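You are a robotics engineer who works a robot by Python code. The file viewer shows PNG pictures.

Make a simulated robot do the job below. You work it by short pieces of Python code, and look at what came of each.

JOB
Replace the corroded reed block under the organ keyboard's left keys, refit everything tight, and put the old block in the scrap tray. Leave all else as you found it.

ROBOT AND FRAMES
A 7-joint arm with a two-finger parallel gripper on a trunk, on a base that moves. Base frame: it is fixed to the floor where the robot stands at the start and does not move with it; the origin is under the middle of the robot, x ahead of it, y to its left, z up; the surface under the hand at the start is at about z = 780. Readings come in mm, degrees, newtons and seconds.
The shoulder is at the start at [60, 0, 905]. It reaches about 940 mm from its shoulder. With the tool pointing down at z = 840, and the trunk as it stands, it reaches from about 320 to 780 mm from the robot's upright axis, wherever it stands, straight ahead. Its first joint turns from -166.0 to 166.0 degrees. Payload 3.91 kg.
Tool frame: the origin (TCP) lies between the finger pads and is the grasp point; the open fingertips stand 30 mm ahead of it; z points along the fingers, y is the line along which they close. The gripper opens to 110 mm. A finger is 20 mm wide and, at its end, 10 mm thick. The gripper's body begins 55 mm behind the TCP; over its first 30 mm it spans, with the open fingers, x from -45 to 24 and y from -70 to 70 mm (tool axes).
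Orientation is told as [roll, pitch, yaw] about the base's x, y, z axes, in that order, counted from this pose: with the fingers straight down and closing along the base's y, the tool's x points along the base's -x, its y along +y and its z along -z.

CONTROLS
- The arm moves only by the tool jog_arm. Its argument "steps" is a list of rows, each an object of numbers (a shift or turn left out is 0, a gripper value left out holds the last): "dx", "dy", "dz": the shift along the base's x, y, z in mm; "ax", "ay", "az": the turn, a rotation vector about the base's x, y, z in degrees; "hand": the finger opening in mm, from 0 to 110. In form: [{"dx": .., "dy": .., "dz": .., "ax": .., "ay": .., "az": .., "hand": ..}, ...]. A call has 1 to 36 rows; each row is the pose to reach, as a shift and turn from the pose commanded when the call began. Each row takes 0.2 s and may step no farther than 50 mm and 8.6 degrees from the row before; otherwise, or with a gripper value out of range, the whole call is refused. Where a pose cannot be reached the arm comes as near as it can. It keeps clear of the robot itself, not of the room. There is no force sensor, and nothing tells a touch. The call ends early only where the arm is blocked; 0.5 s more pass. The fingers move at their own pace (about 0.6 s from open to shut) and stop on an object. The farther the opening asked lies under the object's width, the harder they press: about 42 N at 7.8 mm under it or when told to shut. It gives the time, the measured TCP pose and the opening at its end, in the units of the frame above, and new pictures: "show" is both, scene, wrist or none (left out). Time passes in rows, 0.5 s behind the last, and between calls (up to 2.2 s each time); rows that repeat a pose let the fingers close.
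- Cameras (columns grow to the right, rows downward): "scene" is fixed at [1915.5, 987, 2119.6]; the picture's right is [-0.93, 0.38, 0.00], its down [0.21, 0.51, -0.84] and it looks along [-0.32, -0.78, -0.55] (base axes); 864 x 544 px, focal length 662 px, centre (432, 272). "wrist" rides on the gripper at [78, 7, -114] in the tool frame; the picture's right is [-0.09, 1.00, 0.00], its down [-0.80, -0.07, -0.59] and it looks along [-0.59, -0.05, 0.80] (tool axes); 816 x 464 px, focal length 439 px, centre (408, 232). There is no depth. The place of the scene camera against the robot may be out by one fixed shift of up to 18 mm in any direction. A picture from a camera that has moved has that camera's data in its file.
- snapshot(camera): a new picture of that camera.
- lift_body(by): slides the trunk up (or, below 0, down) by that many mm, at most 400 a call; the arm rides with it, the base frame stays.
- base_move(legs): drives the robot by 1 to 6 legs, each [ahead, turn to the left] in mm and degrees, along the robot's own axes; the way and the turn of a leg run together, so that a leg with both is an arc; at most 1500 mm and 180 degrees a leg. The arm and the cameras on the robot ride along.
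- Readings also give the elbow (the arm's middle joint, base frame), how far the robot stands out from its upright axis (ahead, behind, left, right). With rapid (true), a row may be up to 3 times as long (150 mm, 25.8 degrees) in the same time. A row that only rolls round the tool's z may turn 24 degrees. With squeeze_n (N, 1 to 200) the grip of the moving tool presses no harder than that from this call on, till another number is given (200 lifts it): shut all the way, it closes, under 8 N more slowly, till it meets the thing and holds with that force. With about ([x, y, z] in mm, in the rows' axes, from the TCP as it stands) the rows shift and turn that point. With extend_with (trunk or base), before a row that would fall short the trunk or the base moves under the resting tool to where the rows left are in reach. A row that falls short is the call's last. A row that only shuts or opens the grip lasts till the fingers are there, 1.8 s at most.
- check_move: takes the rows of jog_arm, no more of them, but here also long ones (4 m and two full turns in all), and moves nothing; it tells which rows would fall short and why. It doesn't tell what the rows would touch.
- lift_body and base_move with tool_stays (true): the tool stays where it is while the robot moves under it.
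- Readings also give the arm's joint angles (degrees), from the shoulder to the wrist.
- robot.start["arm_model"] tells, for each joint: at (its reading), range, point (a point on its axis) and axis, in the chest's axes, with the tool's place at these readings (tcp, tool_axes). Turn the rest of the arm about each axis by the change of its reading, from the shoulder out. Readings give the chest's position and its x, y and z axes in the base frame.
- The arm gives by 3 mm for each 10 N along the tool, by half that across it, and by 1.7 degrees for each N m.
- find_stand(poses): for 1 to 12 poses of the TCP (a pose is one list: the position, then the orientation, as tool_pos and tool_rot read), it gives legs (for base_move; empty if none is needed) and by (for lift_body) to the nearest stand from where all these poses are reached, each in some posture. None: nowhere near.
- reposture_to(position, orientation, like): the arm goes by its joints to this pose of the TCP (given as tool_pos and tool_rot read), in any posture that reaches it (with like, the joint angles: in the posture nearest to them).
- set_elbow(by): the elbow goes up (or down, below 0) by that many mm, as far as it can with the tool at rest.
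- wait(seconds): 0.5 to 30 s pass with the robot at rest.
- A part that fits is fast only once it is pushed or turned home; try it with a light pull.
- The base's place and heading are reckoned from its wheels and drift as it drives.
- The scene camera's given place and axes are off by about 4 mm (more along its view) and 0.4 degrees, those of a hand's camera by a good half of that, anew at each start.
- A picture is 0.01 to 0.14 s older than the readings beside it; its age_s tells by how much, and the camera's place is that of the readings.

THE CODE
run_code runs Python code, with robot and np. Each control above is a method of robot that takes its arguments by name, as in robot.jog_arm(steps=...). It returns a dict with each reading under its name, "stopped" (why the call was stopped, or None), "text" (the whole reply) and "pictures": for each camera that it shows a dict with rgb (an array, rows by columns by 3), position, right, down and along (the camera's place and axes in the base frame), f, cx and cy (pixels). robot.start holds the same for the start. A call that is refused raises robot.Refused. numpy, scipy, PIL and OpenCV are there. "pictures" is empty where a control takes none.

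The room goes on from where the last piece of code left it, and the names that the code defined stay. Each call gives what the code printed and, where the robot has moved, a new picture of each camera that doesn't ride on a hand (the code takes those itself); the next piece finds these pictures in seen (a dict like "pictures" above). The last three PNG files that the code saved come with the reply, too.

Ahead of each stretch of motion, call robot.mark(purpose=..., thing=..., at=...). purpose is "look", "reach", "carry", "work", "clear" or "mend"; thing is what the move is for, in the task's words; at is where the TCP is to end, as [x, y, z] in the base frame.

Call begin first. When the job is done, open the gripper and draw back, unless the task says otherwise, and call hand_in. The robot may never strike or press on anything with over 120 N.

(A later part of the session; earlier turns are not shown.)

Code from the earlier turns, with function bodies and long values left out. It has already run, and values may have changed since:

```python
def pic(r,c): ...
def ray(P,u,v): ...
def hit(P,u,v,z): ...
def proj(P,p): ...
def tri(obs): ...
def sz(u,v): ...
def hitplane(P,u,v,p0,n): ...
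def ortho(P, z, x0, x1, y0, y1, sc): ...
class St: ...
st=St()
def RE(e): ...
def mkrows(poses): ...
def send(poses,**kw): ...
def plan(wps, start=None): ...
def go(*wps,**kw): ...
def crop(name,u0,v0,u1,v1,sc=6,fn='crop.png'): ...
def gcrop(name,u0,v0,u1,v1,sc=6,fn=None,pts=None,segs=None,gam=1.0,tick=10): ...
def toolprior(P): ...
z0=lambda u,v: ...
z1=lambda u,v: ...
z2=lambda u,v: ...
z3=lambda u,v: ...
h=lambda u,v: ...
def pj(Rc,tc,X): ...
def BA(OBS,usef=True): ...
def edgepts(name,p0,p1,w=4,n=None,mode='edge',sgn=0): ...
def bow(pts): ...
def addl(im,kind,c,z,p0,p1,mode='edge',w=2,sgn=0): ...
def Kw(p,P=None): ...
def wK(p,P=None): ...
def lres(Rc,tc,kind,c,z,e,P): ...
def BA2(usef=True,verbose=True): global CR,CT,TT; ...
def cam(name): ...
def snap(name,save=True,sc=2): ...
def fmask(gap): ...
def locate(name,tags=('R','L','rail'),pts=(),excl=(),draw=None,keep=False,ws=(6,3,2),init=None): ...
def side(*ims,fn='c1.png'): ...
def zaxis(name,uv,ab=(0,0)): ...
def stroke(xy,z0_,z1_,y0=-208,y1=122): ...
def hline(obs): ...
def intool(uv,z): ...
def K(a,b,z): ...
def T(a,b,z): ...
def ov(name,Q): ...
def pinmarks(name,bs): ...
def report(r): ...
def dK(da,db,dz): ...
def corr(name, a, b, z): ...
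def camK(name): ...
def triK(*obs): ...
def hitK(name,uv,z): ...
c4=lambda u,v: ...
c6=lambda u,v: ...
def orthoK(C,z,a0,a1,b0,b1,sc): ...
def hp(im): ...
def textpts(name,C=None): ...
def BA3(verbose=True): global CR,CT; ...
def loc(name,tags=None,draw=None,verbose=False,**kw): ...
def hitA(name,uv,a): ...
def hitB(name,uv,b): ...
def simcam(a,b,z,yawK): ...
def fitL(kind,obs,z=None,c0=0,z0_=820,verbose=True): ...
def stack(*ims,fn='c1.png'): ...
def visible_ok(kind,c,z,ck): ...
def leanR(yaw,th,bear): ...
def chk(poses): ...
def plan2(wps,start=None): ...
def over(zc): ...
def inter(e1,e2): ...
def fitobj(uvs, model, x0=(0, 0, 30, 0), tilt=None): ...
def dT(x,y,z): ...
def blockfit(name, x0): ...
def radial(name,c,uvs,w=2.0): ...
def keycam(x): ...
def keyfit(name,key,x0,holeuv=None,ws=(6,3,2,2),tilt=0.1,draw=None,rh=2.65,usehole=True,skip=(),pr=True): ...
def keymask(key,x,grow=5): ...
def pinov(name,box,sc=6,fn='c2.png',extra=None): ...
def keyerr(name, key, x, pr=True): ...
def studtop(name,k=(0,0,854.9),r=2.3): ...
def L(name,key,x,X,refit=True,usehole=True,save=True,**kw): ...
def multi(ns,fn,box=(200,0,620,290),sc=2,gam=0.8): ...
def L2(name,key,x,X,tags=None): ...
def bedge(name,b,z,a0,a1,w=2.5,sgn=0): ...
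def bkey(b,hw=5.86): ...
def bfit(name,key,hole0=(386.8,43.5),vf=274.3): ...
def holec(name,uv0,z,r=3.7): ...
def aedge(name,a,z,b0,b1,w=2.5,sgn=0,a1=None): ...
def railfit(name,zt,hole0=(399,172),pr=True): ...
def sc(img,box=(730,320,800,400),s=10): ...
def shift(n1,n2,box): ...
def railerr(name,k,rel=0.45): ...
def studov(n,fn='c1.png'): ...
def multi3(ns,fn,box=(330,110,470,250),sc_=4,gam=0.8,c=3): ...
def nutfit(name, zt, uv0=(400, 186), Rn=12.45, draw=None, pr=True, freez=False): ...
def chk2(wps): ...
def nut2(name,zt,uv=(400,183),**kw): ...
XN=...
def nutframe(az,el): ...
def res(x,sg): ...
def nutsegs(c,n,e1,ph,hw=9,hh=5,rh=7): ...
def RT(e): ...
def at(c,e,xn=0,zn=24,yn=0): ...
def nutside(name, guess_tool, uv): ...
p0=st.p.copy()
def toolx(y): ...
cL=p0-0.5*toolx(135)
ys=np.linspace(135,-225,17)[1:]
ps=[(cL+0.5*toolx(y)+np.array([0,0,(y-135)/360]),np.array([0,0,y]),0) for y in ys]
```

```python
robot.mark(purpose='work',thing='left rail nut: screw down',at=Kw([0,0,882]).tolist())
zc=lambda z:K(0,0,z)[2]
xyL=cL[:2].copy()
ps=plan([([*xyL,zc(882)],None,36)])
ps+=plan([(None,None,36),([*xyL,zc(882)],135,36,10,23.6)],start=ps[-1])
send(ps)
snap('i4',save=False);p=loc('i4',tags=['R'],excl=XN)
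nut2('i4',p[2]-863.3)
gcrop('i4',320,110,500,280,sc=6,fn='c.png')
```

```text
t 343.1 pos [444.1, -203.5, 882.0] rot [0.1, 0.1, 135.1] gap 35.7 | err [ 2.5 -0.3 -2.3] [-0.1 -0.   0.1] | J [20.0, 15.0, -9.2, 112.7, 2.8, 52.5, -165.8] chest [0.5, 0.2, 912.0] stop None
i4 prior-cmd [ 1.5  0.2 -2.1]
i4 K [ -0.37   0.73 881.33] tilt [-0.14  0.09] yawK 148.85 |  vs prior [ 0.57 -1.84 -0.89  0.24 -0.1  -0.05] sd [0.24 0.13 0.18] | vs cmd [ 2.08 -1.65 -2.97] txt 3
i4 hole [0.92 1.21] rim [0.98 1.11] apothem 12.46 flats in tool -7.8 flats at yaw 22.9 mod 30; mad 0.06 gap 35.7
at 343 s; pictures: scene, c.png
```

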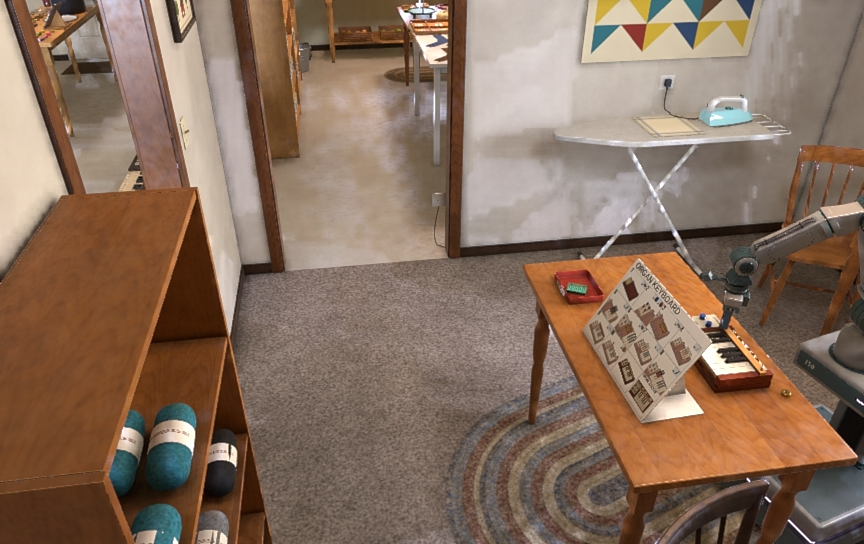

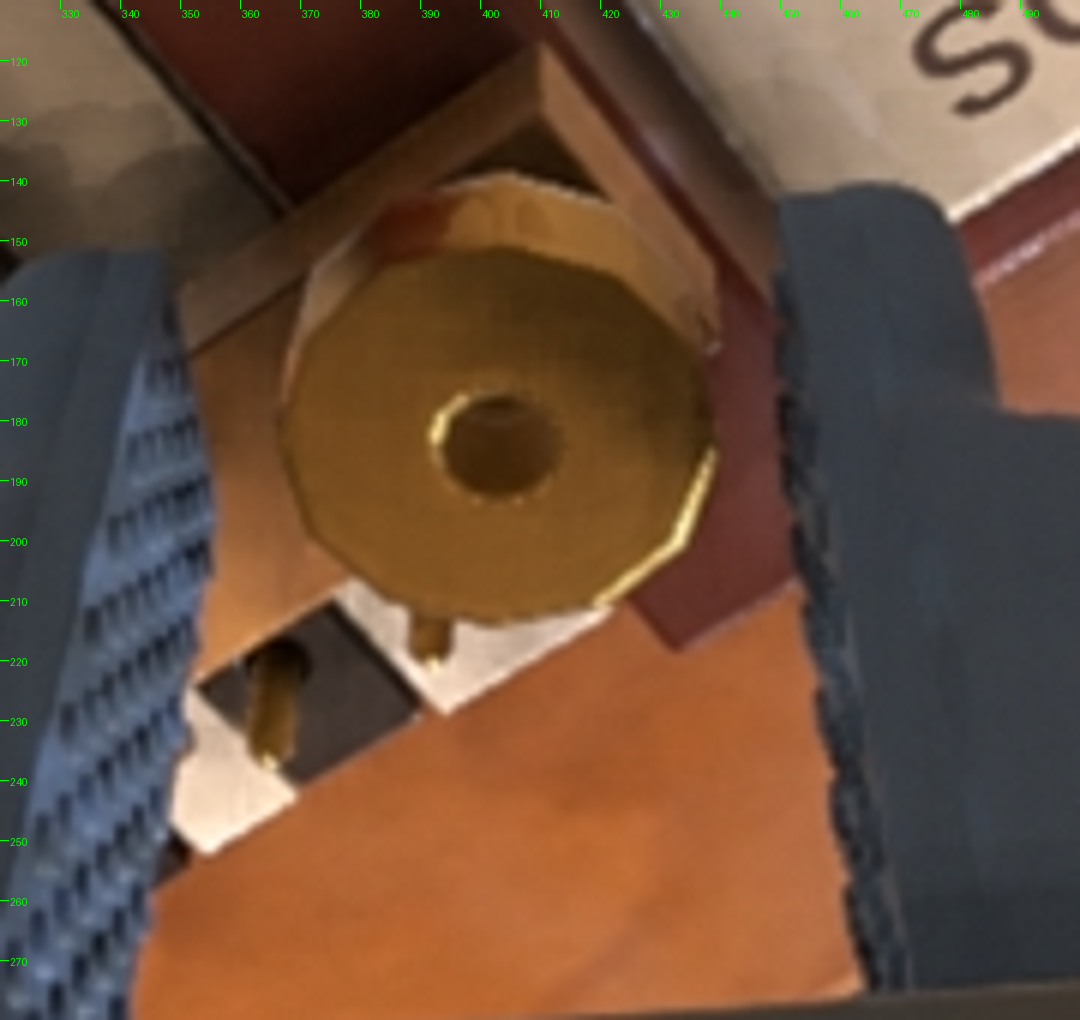

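```python
xyL=xyL+np.array([0,-0.8])
go(([*xyL,zc(882.2)],None,0),([*xyL,zc(881.3)],-195,0,10,23.6))
snap('i5',save=False);p=loc('i5',tags=['R'],excl=XN)
nut2('i5',p[2]-862.4)
gcrop('i5',320,110,500,280,sc=6,fn='c.png')
```

```text
t 347.1 pos [443.0, -205.2, 881.6] rot [0.0, 0.3, 165.0] gap 23.5 | err [ 1.4 -1.2 -2. ] [-0.1 -0.3 -0. ] | J [-29.5, 37.3, -77.9, 112.9, 41.1, 64.6, 129.2] chest [0.7, -0.1, 911.9] stop None
i5 prior-cmd [ 1.6 -0.7 -1.5]
i5 K [ -0.55   0.38 881.35] tilt [0.22 0.37] yawK 178.99 |  vs prior [ 0.2  -0.39 -0.73 -0.21  0.02  0.22] sd [0.23 0.2  0.12] | vs cmd [ 1.82 -1.14 -2.25] txt 2
i5 hole [0.23 0.12] rim [0.11 0.1 ] apothem 12.36 flats in tool -7.6 flats at yaw 22.6 mod 30; mad 0.06 gap 23.5
at 347 s; pictures: scene, c.png
```

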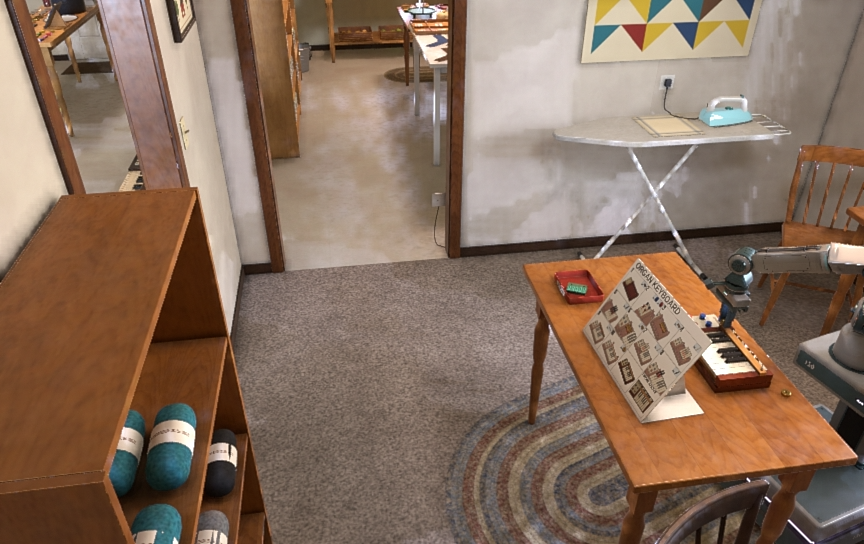

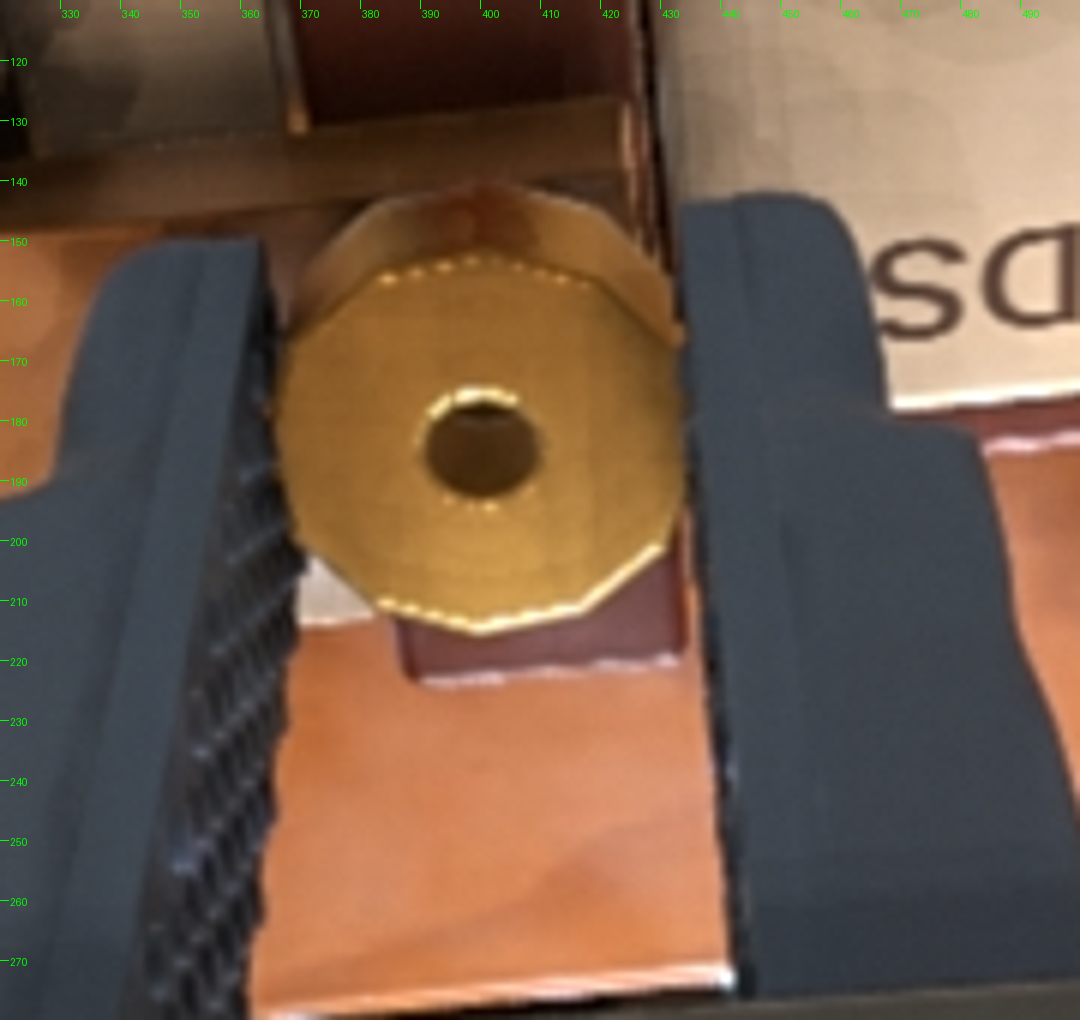

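```python
def stroke2(xy,z0,z1,y0,y1,**kw):
    ps=plan([([*xy,zc(z0)],None,36)])
    ps+=plan([(None,None,36),([*xy,zc(z0)],y0,36,10,23.6)],start=ps[-1])
    send(ps)
    return go((None,None,0),([*xy,zc(z1)],y1,0,10,23.6),**kw)
stroke2(xyL,881.3,880.4,135,-195)
snap('i6',save=False);p=loc('i6',tags=['R'],excl=XN)
nut2('i6',p[2]-861.5)
gcrop('i6',320,110,500,280,sc=6,fn='c.png')
```

```text
t 351.0 pos [442.4, -203.4, 881.1] rot [0.2, 0.2, 135.1] gap 35.5 | err [ 0.8  0.6 -2.5] [-0.3 -0.   0.1] | J [19.2, 15.0, -10.2, 112.9, 3.0, 52.3, -166.1] chest [-0.6, -0.1, 912.6] stop None
t 355.1 pos [444.2, -205.9, 880.6] rot [0.0, 0.3, 165.0] gap 23.5 | err [ 2.6 -1.9 -2.1] [-0.1 -0.3 -0. ] | J [-29.1, 37.2, -77.3, 112.6, 40.9, 64.5, 129.7] chest [0.1, 0.2, 912.6] stop None
i6 prior-cmd [ 1.7 -1.4 -2.4]
i6 K [  0.95   0.01 879.83] tilt [0.1  0.28] yawK 179.04 |  vs prior [ 1.52 -0.49 -0.49 -0.09  0.    0.34] sd [0.2  0.22 0.11] | vs cmd [ 3.2  -1.87 -2.87] txt 2
i6 hole [-1.24  0.1 ] rim [-1.41  0.03] apothem 12.33 flats in tool 6.2 flats at yaw 8.8 mod 30; mad 0.06 gap 23.5
at 355 s; pictures: scene, c.png
```

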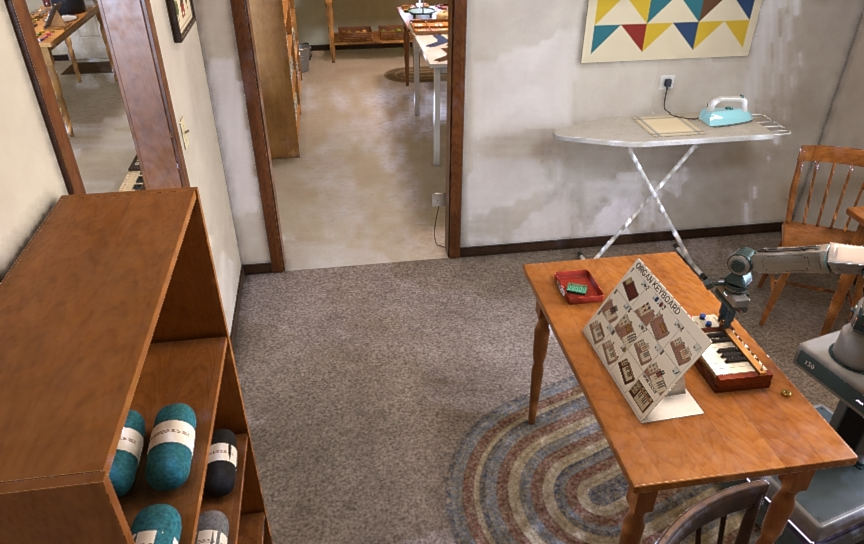

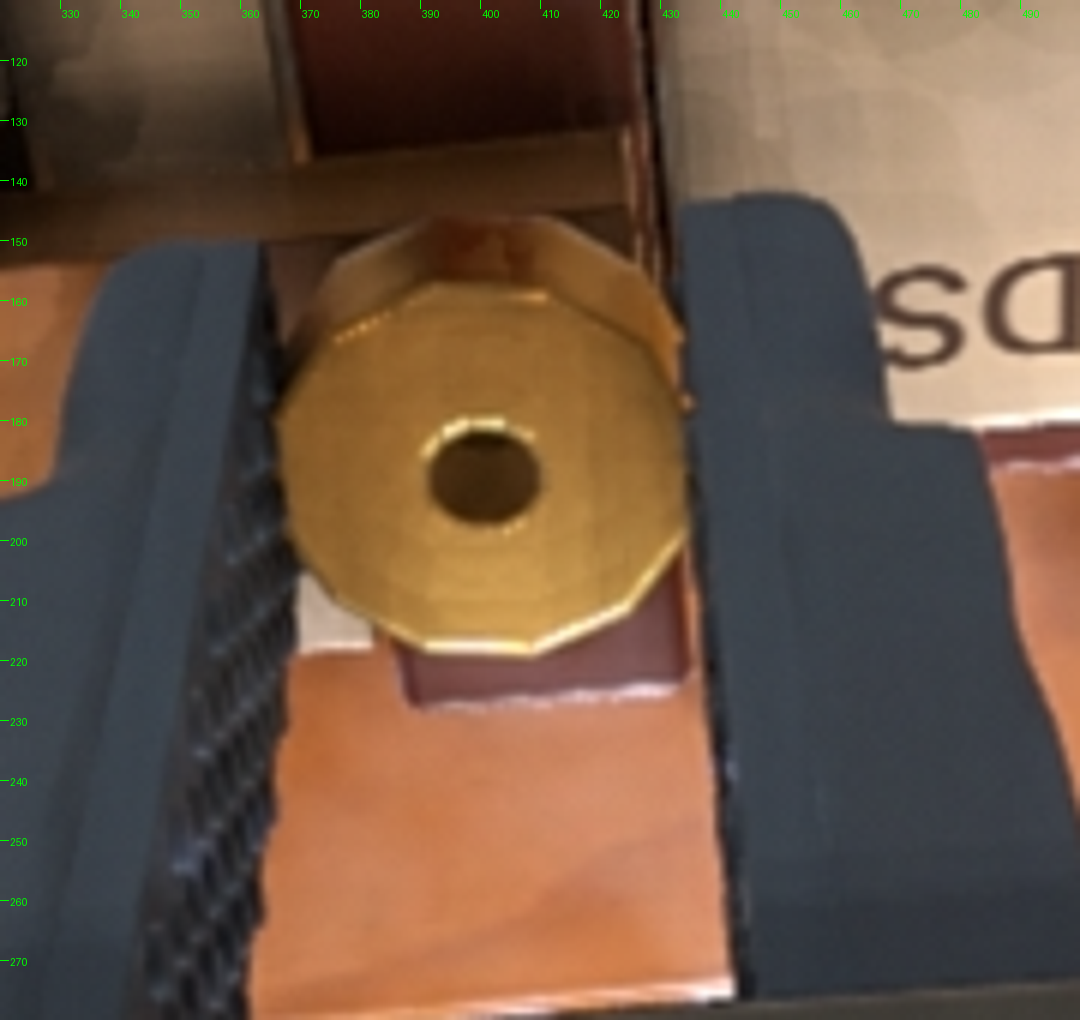

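```python
def rewind(xy,z0,y0,name,ztop):
    ps=plan([([*xy,zc(z0)],None,36)])
    ps+=plan([(None,None,36),([*xy,zc(z0)],y0,36,10,23.6)],start=ps[-1])
    send(ps)
    snap(name,save=False);p=loc(name,tags=['R'],excl=XN)
    return p,nut2(name,p[2]-ztop)
p,r=rewind(xyL,880.6,135,'i7',861.5)
print(r)
gcrop('i7',320,110,500,280,sc=6,fn='c.png')
```

```text
t 359.0 pos [442.6, -204.5, 878.8] rot [0.0, 0.1, 135.2] gap 35.7 | err [ 1.  -0.5 -4.1] [-0.1 -0.1  0.2] | J [21.6, 15.1, -7.8, 112.8, 2.6, 52.3, -165.8] chest [-0.3, 0.3, 912.3] stop None
i7 prior-cmd [ 0.8 -0.8 -4.4]
i7 K [ -0.6   -0.53 879.33] tilt [-0.21 -0.08] yawK 148.86 |  vs prior [ 0.72 -1.18  0.79  0.26 -0.02 -0.11] sd [0.25 0.11 0.19] | vs cmd [ 1.56 -2.02 -3.57] txt 3
i7 hole [ 0.5  -0.19] rim [ 0.62 -0.26] apothem 12.46 flats in tool 8.5 flats at yaw 6.7 mod 30; mad 0.06 gap 35.7
(array([ 0.55995763, -0.22723901, 17.82596086]), np.float64(8.494732581452382), np.float64(12.46249603451274))
at 359 s; pictures: scene, c.png
```

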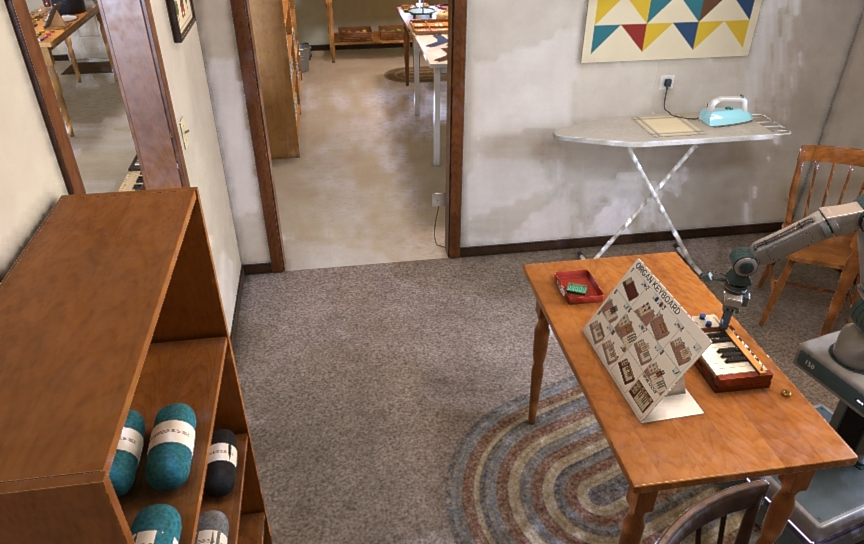

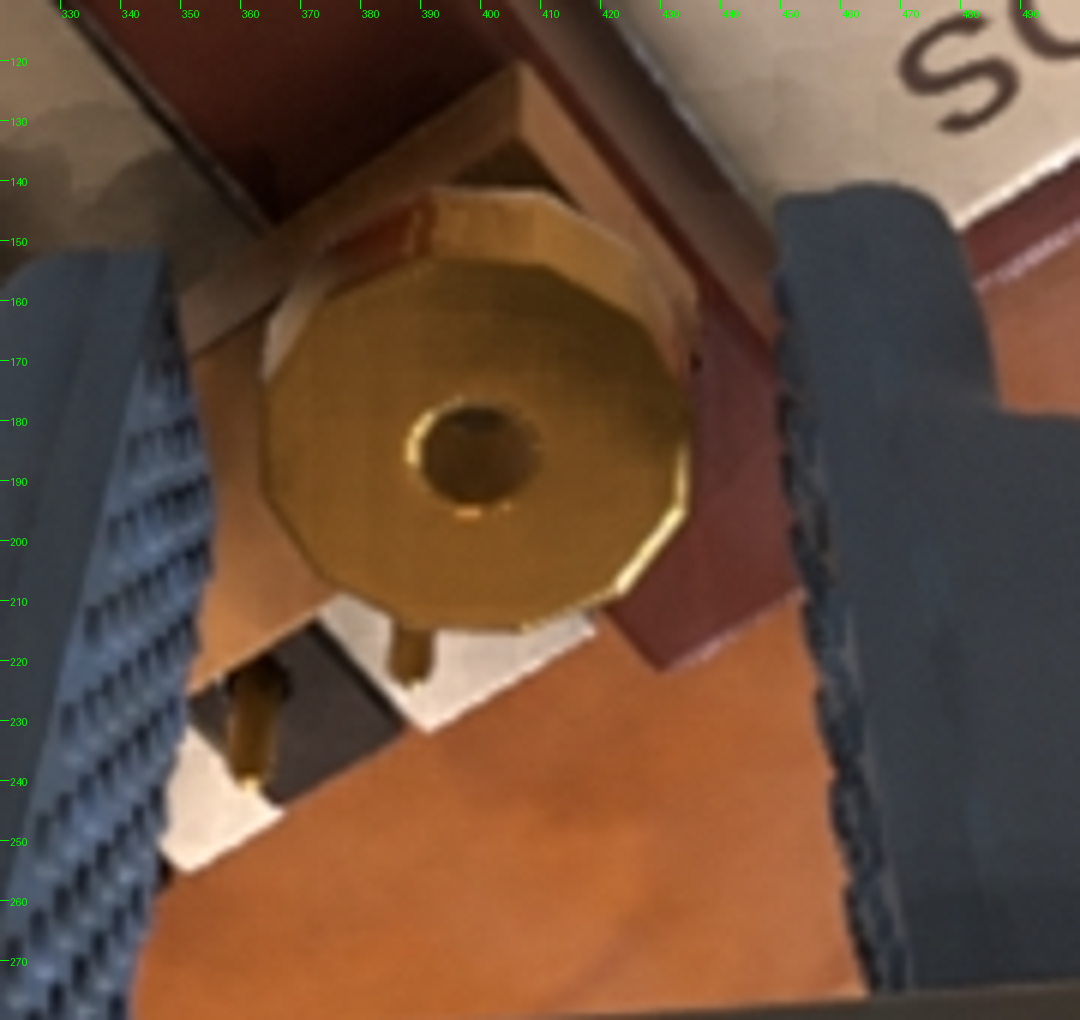

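```python
go((None,None,0),([*xyL,zc(879.8)],-195,0,10,23.6))
snap('i8',save=False);p=loc('i8',tags=['R'],excl=XN)
nut2('i8',p[2]-860.6)
gcrop('i8',320,110,500,280,sc=6,fn='c.png')
```

```text
t 363.1 pos [444.4, -205.2, 879.3] rot [0.1, 0.0, 164.6] gap 23.5 | err [ 2.8 -1.2 -2.8] [-0.1  0.  -0.4] | J [-29.2, 37.3, -77.3, 112.6, 40.8, 64.5, 130.0] chest [0.1, 0.0, 912.5] stop None
i8 prior-cmd [ 2.2 -1.5 -2.4]
i8 K [  1.02   0.   879.16] tilt [0.13 0.05] yawK 178.78 |  vs prior [ 1.05 -0.39 -0.54 -0.05 -0.05  0.38] sd [0.21 0.22 0.11] | vs cmd [ 3.26 -1.89 -2.94] txt 2
i8 hole [-1.15  0.11] rim [-1.29  0.12] apothem 12.35 flats in tool -7.8 flats at yaw 22.4 mod 30; mad 0.06 gap 23.5
at 363 s; pictures: scene, c.png
```

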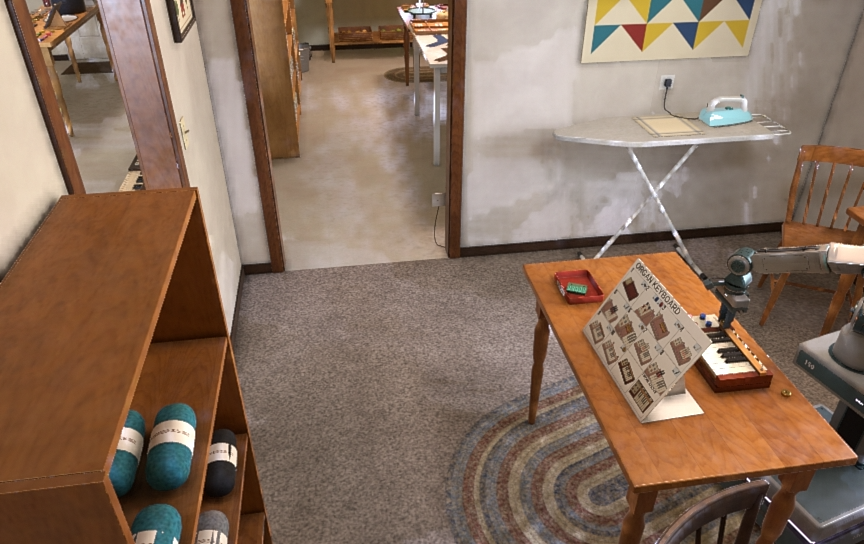

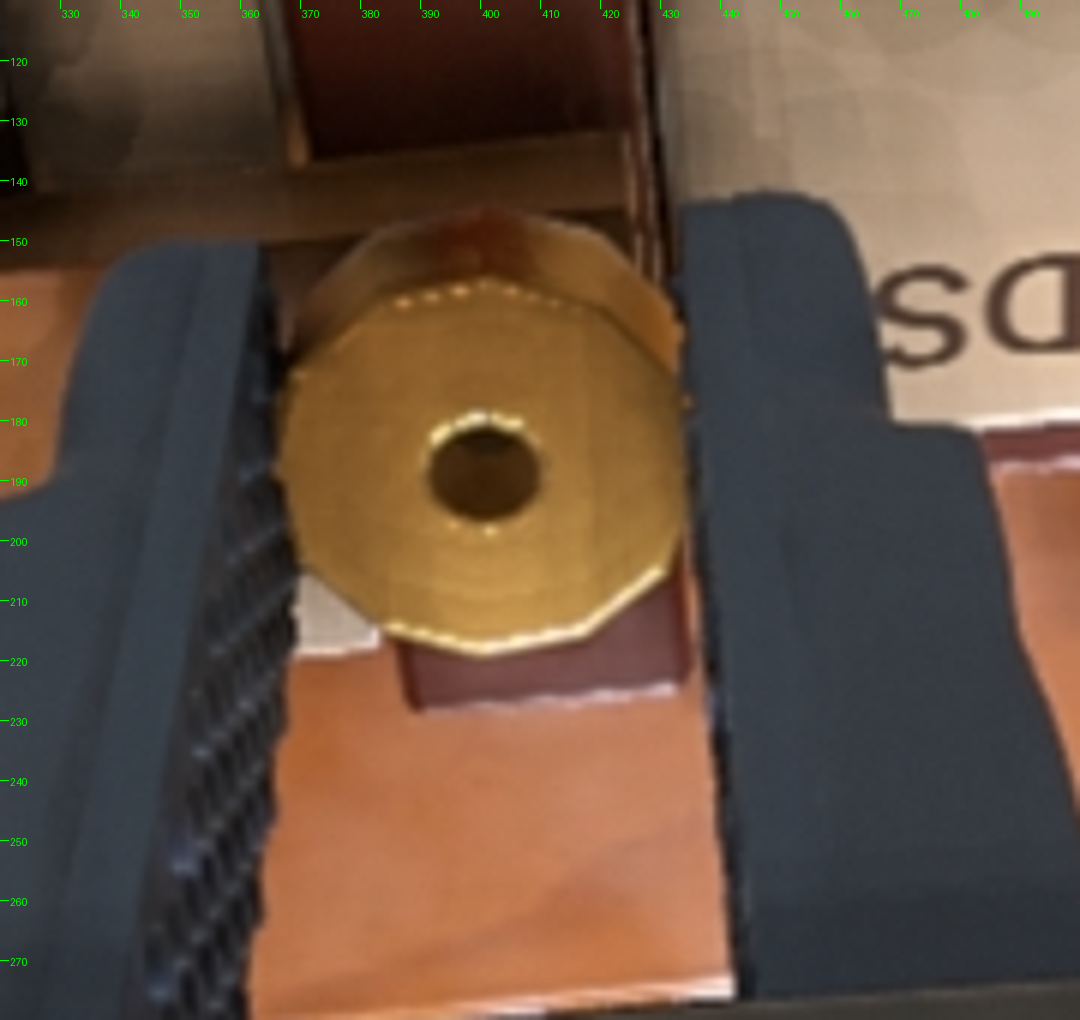

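```python
p,r=rewind(xyL,880.2,135,'i9',860.6)
gcrop('i9',320,110,500,280,sc=6,fn='c.png')
```

```text
t 367.0 pos [444.0, -205.3, 880.1] rot [0.3, 0.1, 135.3] gap 35.4 | err [ 2.4 -1.3 -2.4] [-0.3  0.1  0.3] | J [19.8, 15.2, -9.6, 112.5, 2.9, 52.3, -166.1] chest [-0.2, 0.3, 912.5] stop None
i9 prior-cmd [ 1.7 -1.4 -2.7]
i9 K [  1.08  -1.21 879.81] tilt [-0.02  0.05] yawK 148.97 |  vs prior [ 1.35 -1.71  0.05  0.28 -0.09 -0.07] sd [0.23 0.12 0.17] | vs cmd [ 3.03 -3.08 -2.69] txt 3
i9 hole [-1.38  0.04] rim [-1.26 -0.  ] apothem 12.5 flats in tool -7.2 flats at yaw 22.5 mod 30; mad 0.07 gap 35.4
at 367 s; pictures: scene, c.png
```

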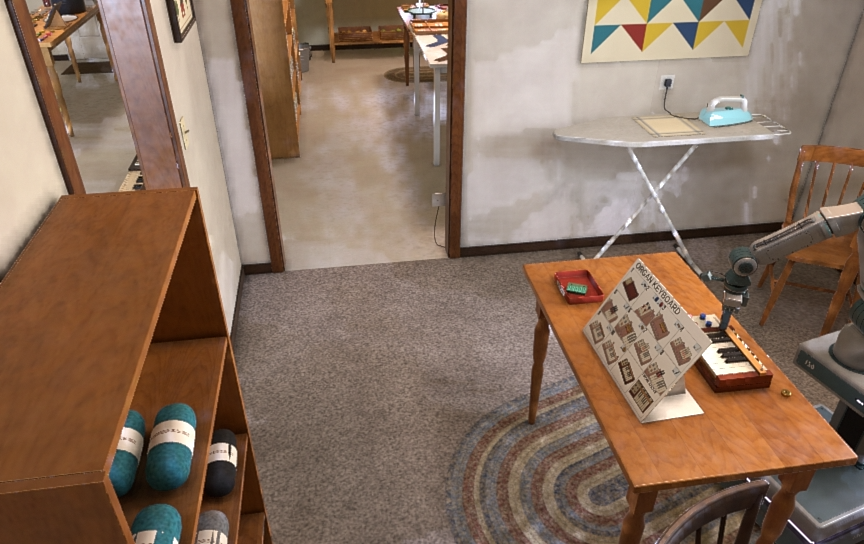

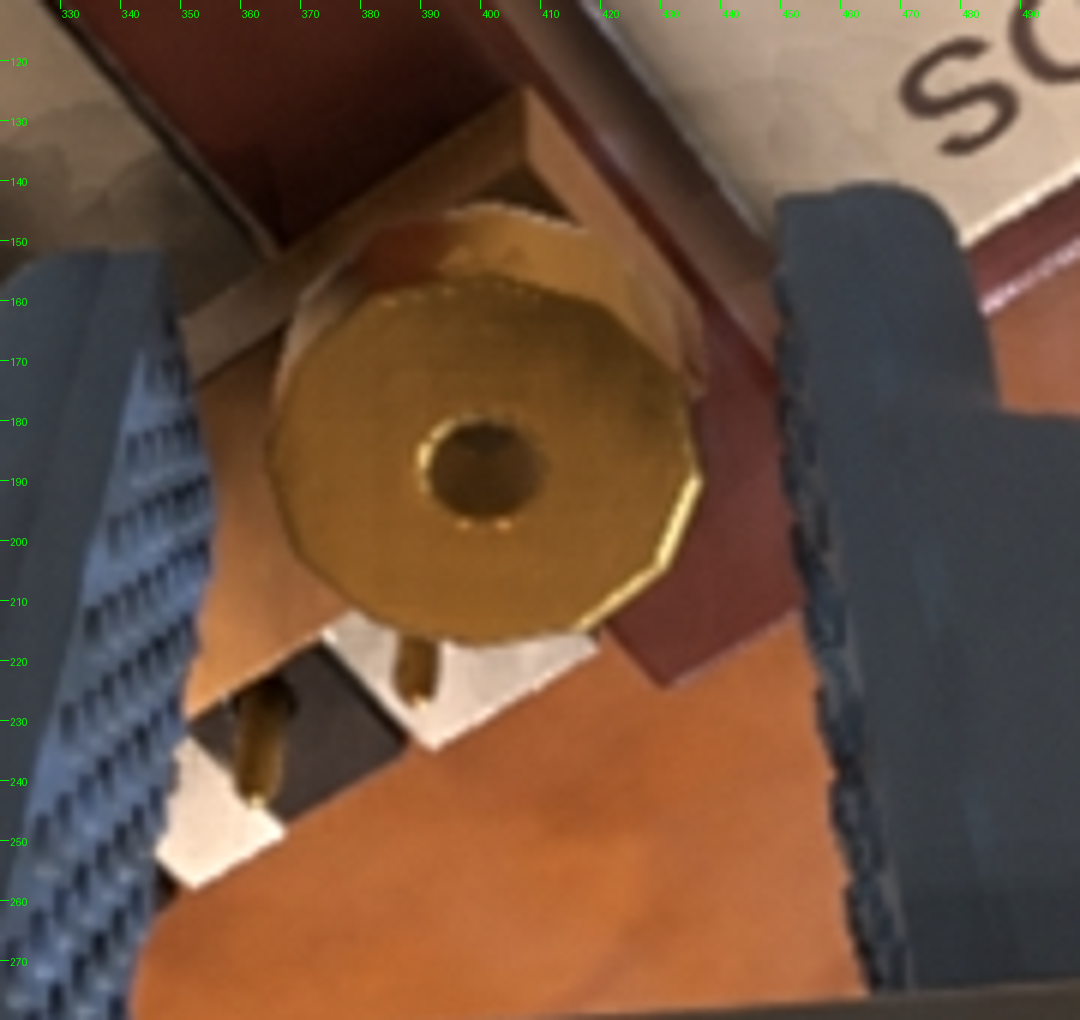

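```python
xy=xyL+np.array([-0.5,0.5])
go(([*xy,zc(880.0)],None,0),(None,None,0),([*xy,zc(879.5)],-53,0,10,23.6))
snap('i10',save=False);p=loc('i10',tags=['R'],excl=XN)
nut2('i10',p[2]-860.1)
gcrop('i10',320,110,500,280,sc=6,fn='c.png')
```

```text
t 370.2 pos [443.3, -204.8, 878.1] rot [-0.3, 0.0, -53.2] gap 25.0 | err [ 2.2 -1.3 -3.7] [-0.2  0.2 -0.2] | J [-9.0, 19.6, -44.2, 112.8, 16.5, 54.0, 9.8] chest [-0.3, 0.9, 911.5] stop None
i10 prior-cmd [ 1.8 -0.6 -3.6]
i10 K [ -2.22   1.23 879.73] tilt [-0.23 -0.02] yawK -39.67 |  vs prior [-0.85  0.2   1.56 -0.01  0.01 -0.26] sd [0.39 0.2  0.19] | vs cmd [ 0.9  -0.42 -2.07] txt 0
i10 hole [-2.16 -0.02] rim [-2.57  0.04] apothem 12.14 flats in tool 5.0 flats at yaw 1.8 mod 30; mad 0.11 gap 25.0
at 370 s; pictures: scene, c.png
```

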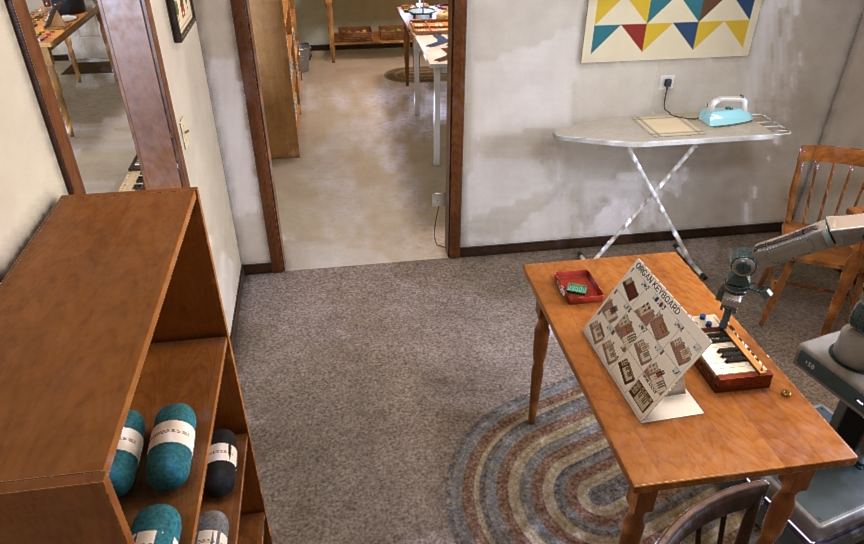

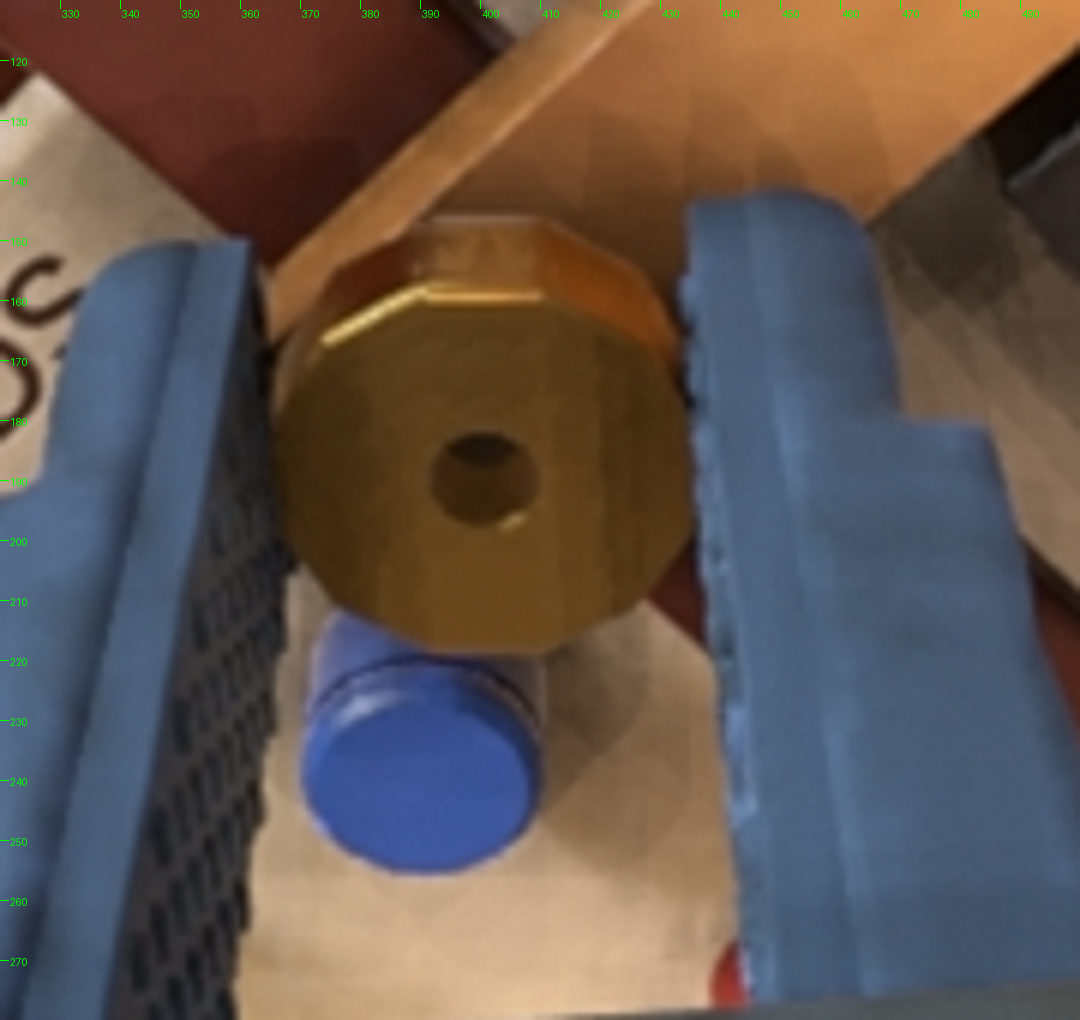

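```python
robot.mark(purpose='work',thing='left rail nut: tighten',at=Kw([0,0,879]).tolist())
go((None,None,0),(None,-73,0,10,7),squeeze_n=200)
snap('i11',save=False);p=loc('i11',tags=['R'],excl=XN)
nut2('i11',p[2]-859.8)
gcrop('i11',320,110,500,280,sc=6,fn='c.png')
```

```text
t 371.5 pos [442.4, -204.4, 879.2] rot [0.0, -0.3, -72.1] gap 23.3 | err [ 1.3 -0.9 -2.6] [-0.3 -0.1  0.9] | J [-11.9, 20.4, -47.9, 113.0, 18.4, 54.3, 26.9] chest [0.2, 1.0, 911.4] stop None
i11 prior-cmd [ 0.7 -0.6 -2.6]
i11 K [ -2.36   1.87 878.57] tilt [-0.03 -0.21] yawK -58.27 |  vs prior [ 0.21  0.86 -0.59  0.01  0.01  0.03] sd [1.46 0.45 0.3 ] | vs cmd [ 0.92  0.24 -3.23] txt 0
i11 hole [-2.38  0.07] rim [-2.33  0.19] apothem 12.41 flats in tool -9.0 flats at yaw 26.9 mod 30; mad 0.14 gap 23.3
at 371 s; pictures: scene, c.png
```

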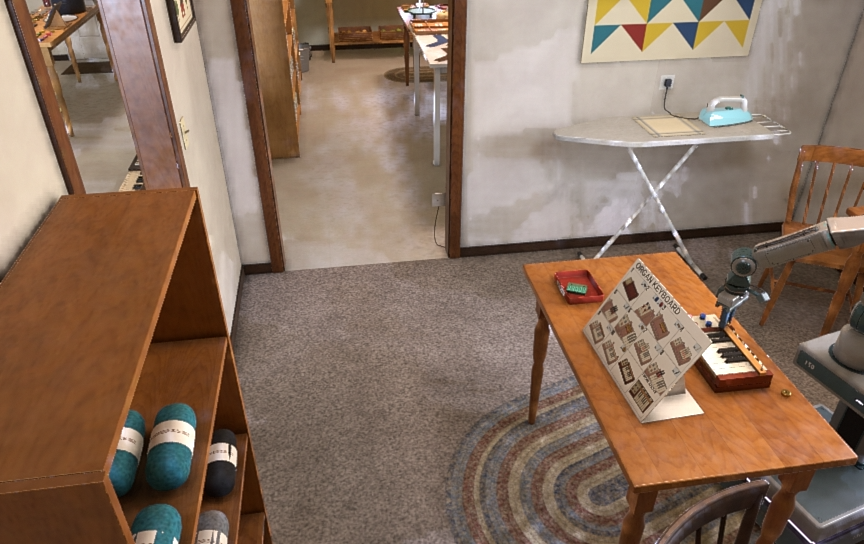

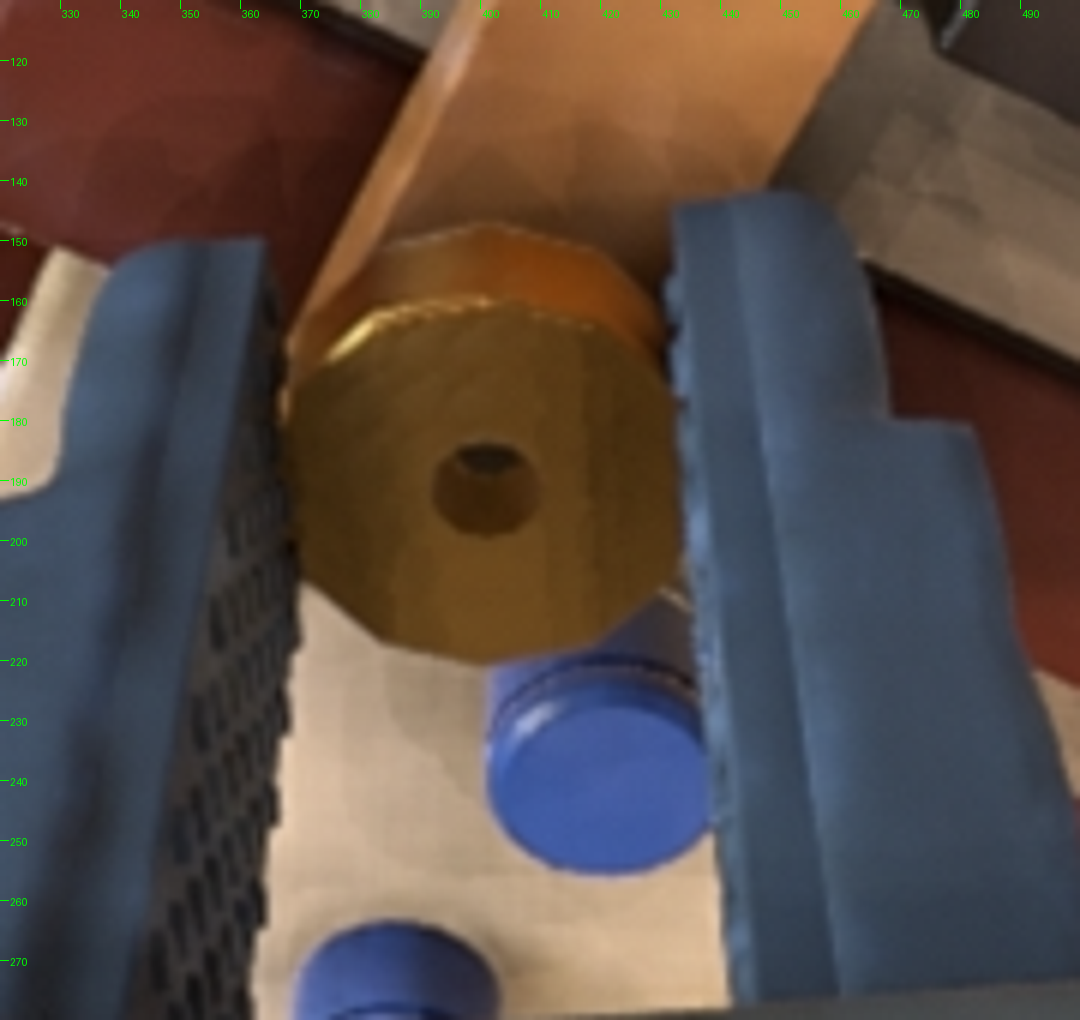

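```python
go((None,-88,0,10,7.5))
snap('i12',save=False);p=loc('i12',tags=['R'],excl=XN)
nut2('i12',p[2]-859.8,uv=(401,191))
gcrop('i12',320,110,500,280,sc=6,fn='c.png')
```

```text
t 372.3 pos [442.4, -203.4, 878.6] rot [0.2, -0.1, -87.0] gap 23.8 | err [ 1.3  0.1 -3.2] [-0.1 -0.2  1. ] | J [-13.9, 21.5, -50.9, 112.9, 20.4, 54.9, 40.0] chest [0.1, 1.0, 911.5] stop None
i12 prior-cmd [ 0.9 -0.5 -2.8]
i12 K [ -0.51   1.81 879.32] tilt [ 0.14 -0.02] yawK -73.16 |  vs prior [ 1.81  0.2   0.33 -0.03 -0.01  0.07] sd [0.43 0.48 0.67] | vs cmd [ 2.7  -0.26 -2.48] txt 0
i12 hole [-2.18  0.01] rim [-2.48  0.02] apothem 12.12 flats in tool -14.1 flats at yaw 17.1 mod 30; mad 0.06 gap 23.8
at 372 s; pictures: scene, c.png
```

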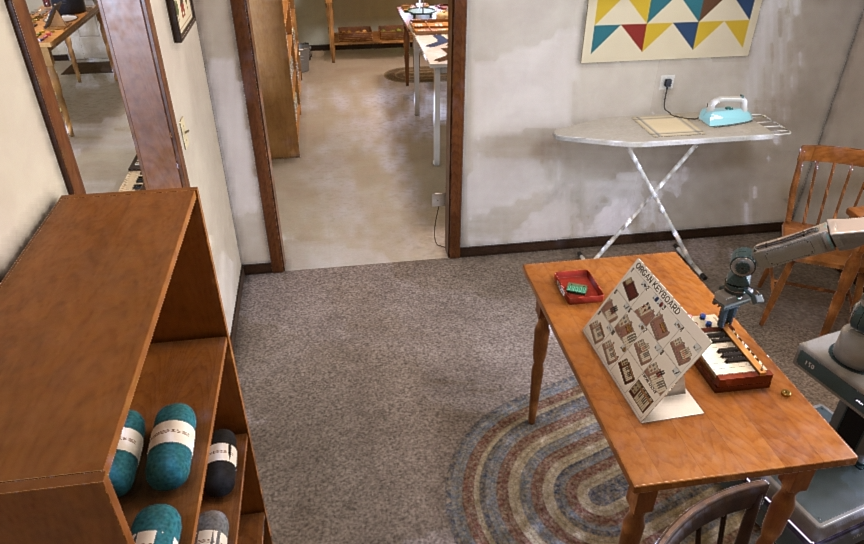

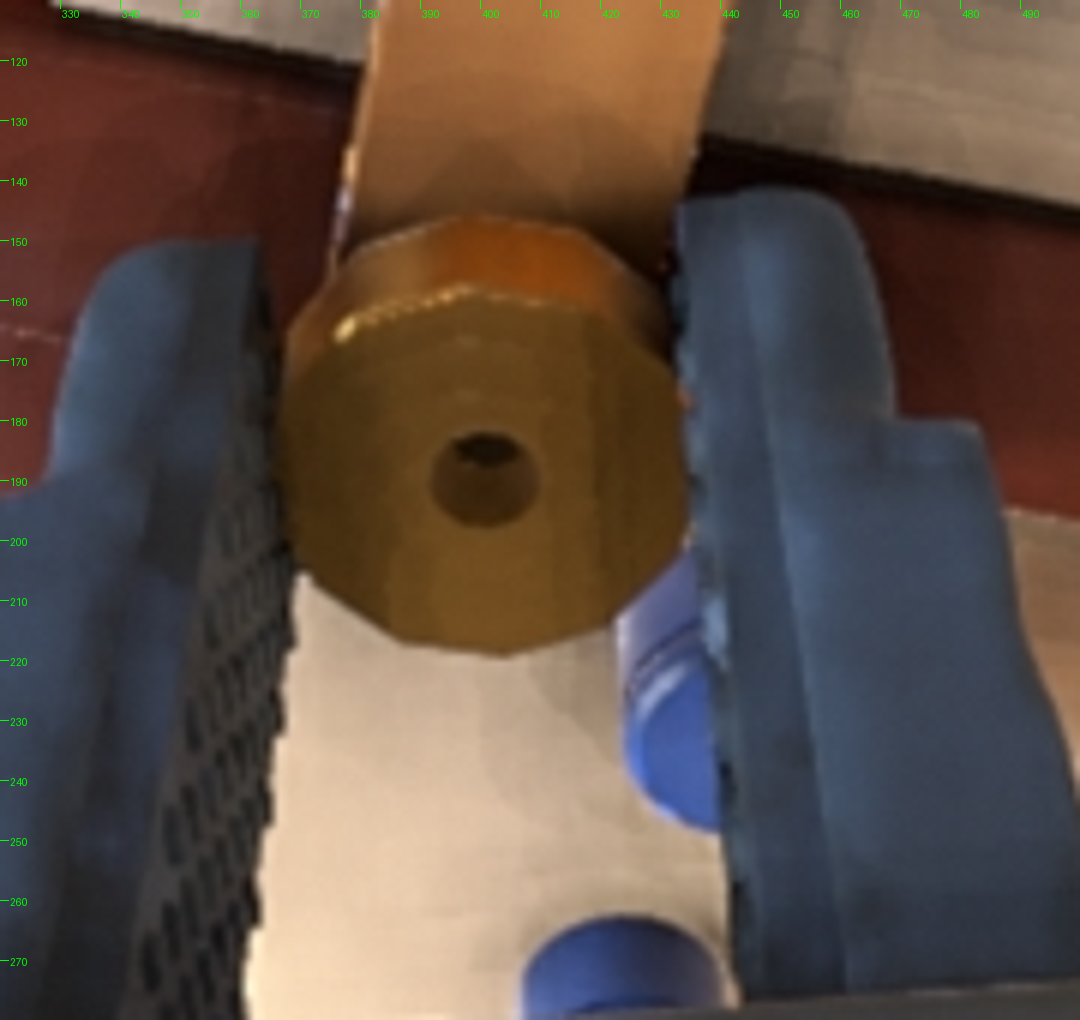

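```python
go((None,-108,0,10,7))
snap('i13',save=False);p=loc('i13',tags=['R'],excl=XN)
nut2('i13',19.0,uv=(401,191))
gcrop('i13',320,110,500,280,sc=6,fn='c.png')
```

```text
t 373.3 pos [443.7, -204.6, 880.2] rot [0.2, 0.1, -107.6] gap 24.7 | err [ 2.6 -1.1 -1.6] [ 0.  -0.2  0.4] | J [-17.1, 23.0, -55.3, 112.9, 23.1, 55.5, 58.1] chest [0.7, 0.3, 910.8] stop None
i13 prior-cmd [ 1.9 -1.2 -1.8]
i13 K [  0.12   1.14 879.55] tilt [0.28 0.07] yawK -93.68 |  vs prior [ 1.3   0.13 -0.46 -0.04  0.01  0.14] sd [0.23 0.18 0.24] | vs cmd [ 3.16 -1.07 -2.25] txt 1
i13 hole [-1.11  0.11] rim [-1.02  0.07] apothem 12.44 flats in tool -5.4 flats at yaw 17.8 mod 30; mad 0.07 gap 24.7
at 373 s; pictures: scene, c.png
```

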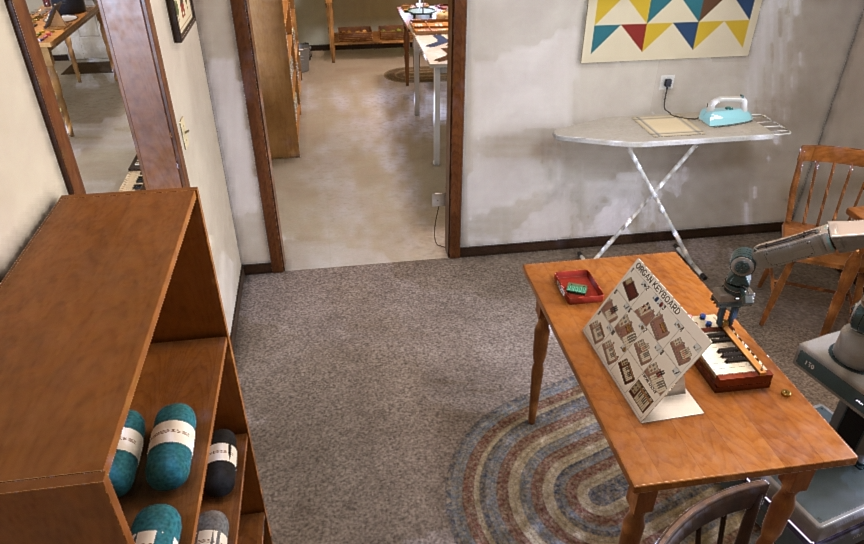

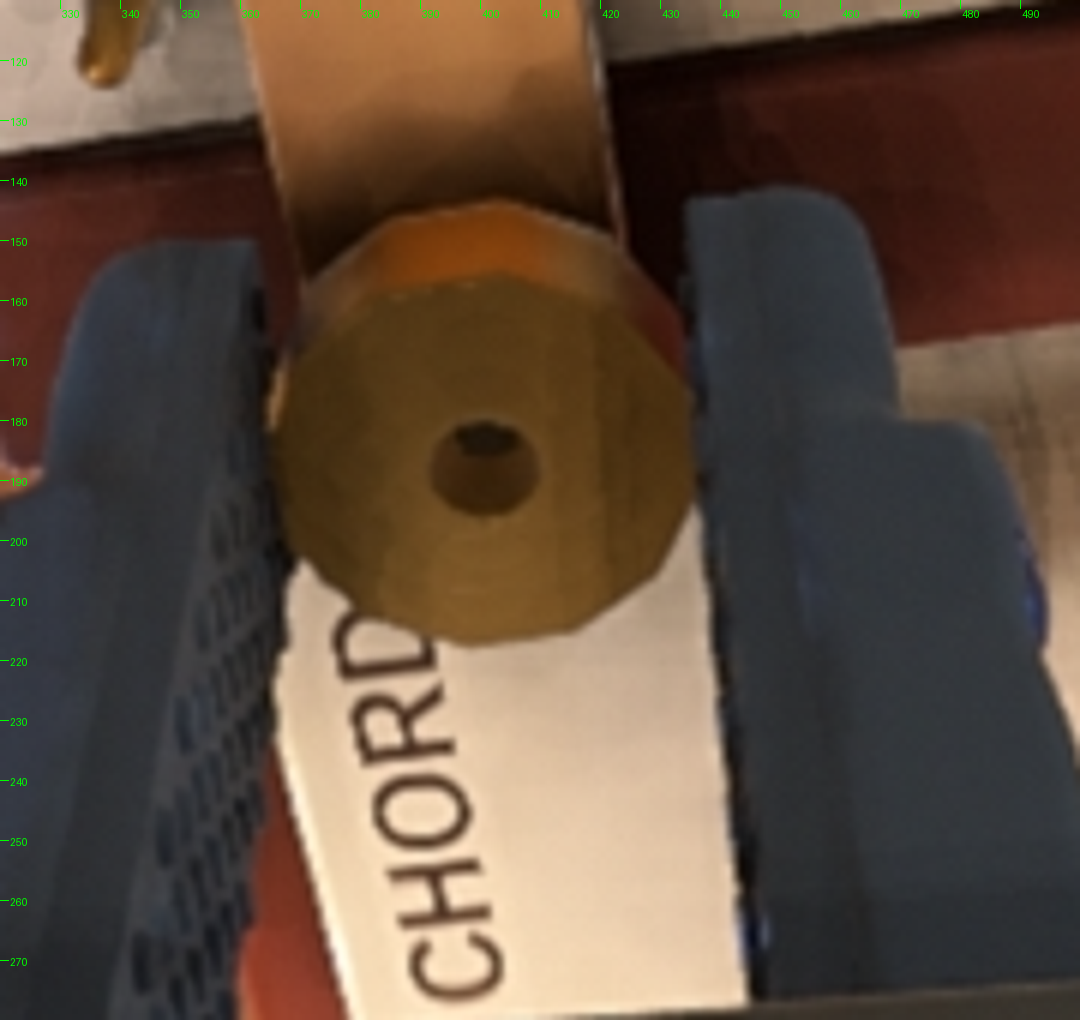

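```python
robot.mark(purpose='clear',thing='left rail nut',at=Kw([0,0,903]).tolist())
wp1=[(None,None,40),(st.p+np.array([0,0,24]),-100,40,12)]
go(*wp1)
snap('i14',save=False);p=loc('i14',tags=['R'],excl=XN)
gcrop('i14',300,60,520,280,sc=5,fn='c.png')
wps=[(K(-55,230,903),112,40,14,8.5),(K(-66.7,258.3,880),135,40,14,8.5),(K(-66.7,258.3,835),151.9,40,16,8.5)]
print(len(plan(wps)));chk2(wps)
```

```text
t 374.7 pos [441.0, -205.3, 903.2] rot [0.1, -0.1, -100.0] gap 39.9 | err [-0.1 -1.8 -2.6] [-0.1 -0.1  0. ] | J [-17.5, 19.9, -55.2, 111.4, 19.2, 58.3, 53.6] chest [0.5, 0.3, 910.7] stop None
i14 prior-cmd [-1.3 -1.2 -2.4]
i14 K [ -3.17   0.04 903.36] tilt [ 0.18 -0.07] yawK -86.17 |  vs prior [ 0.98 -0.11 -0.07 -0.02 -0.03  0.11] sd [0.26 0.22 0.25] | vs cmd [-0.3  -1.35 -2.44] txt 3
31
every row is in reach
at 375 s; pictures: scene, c.png
```

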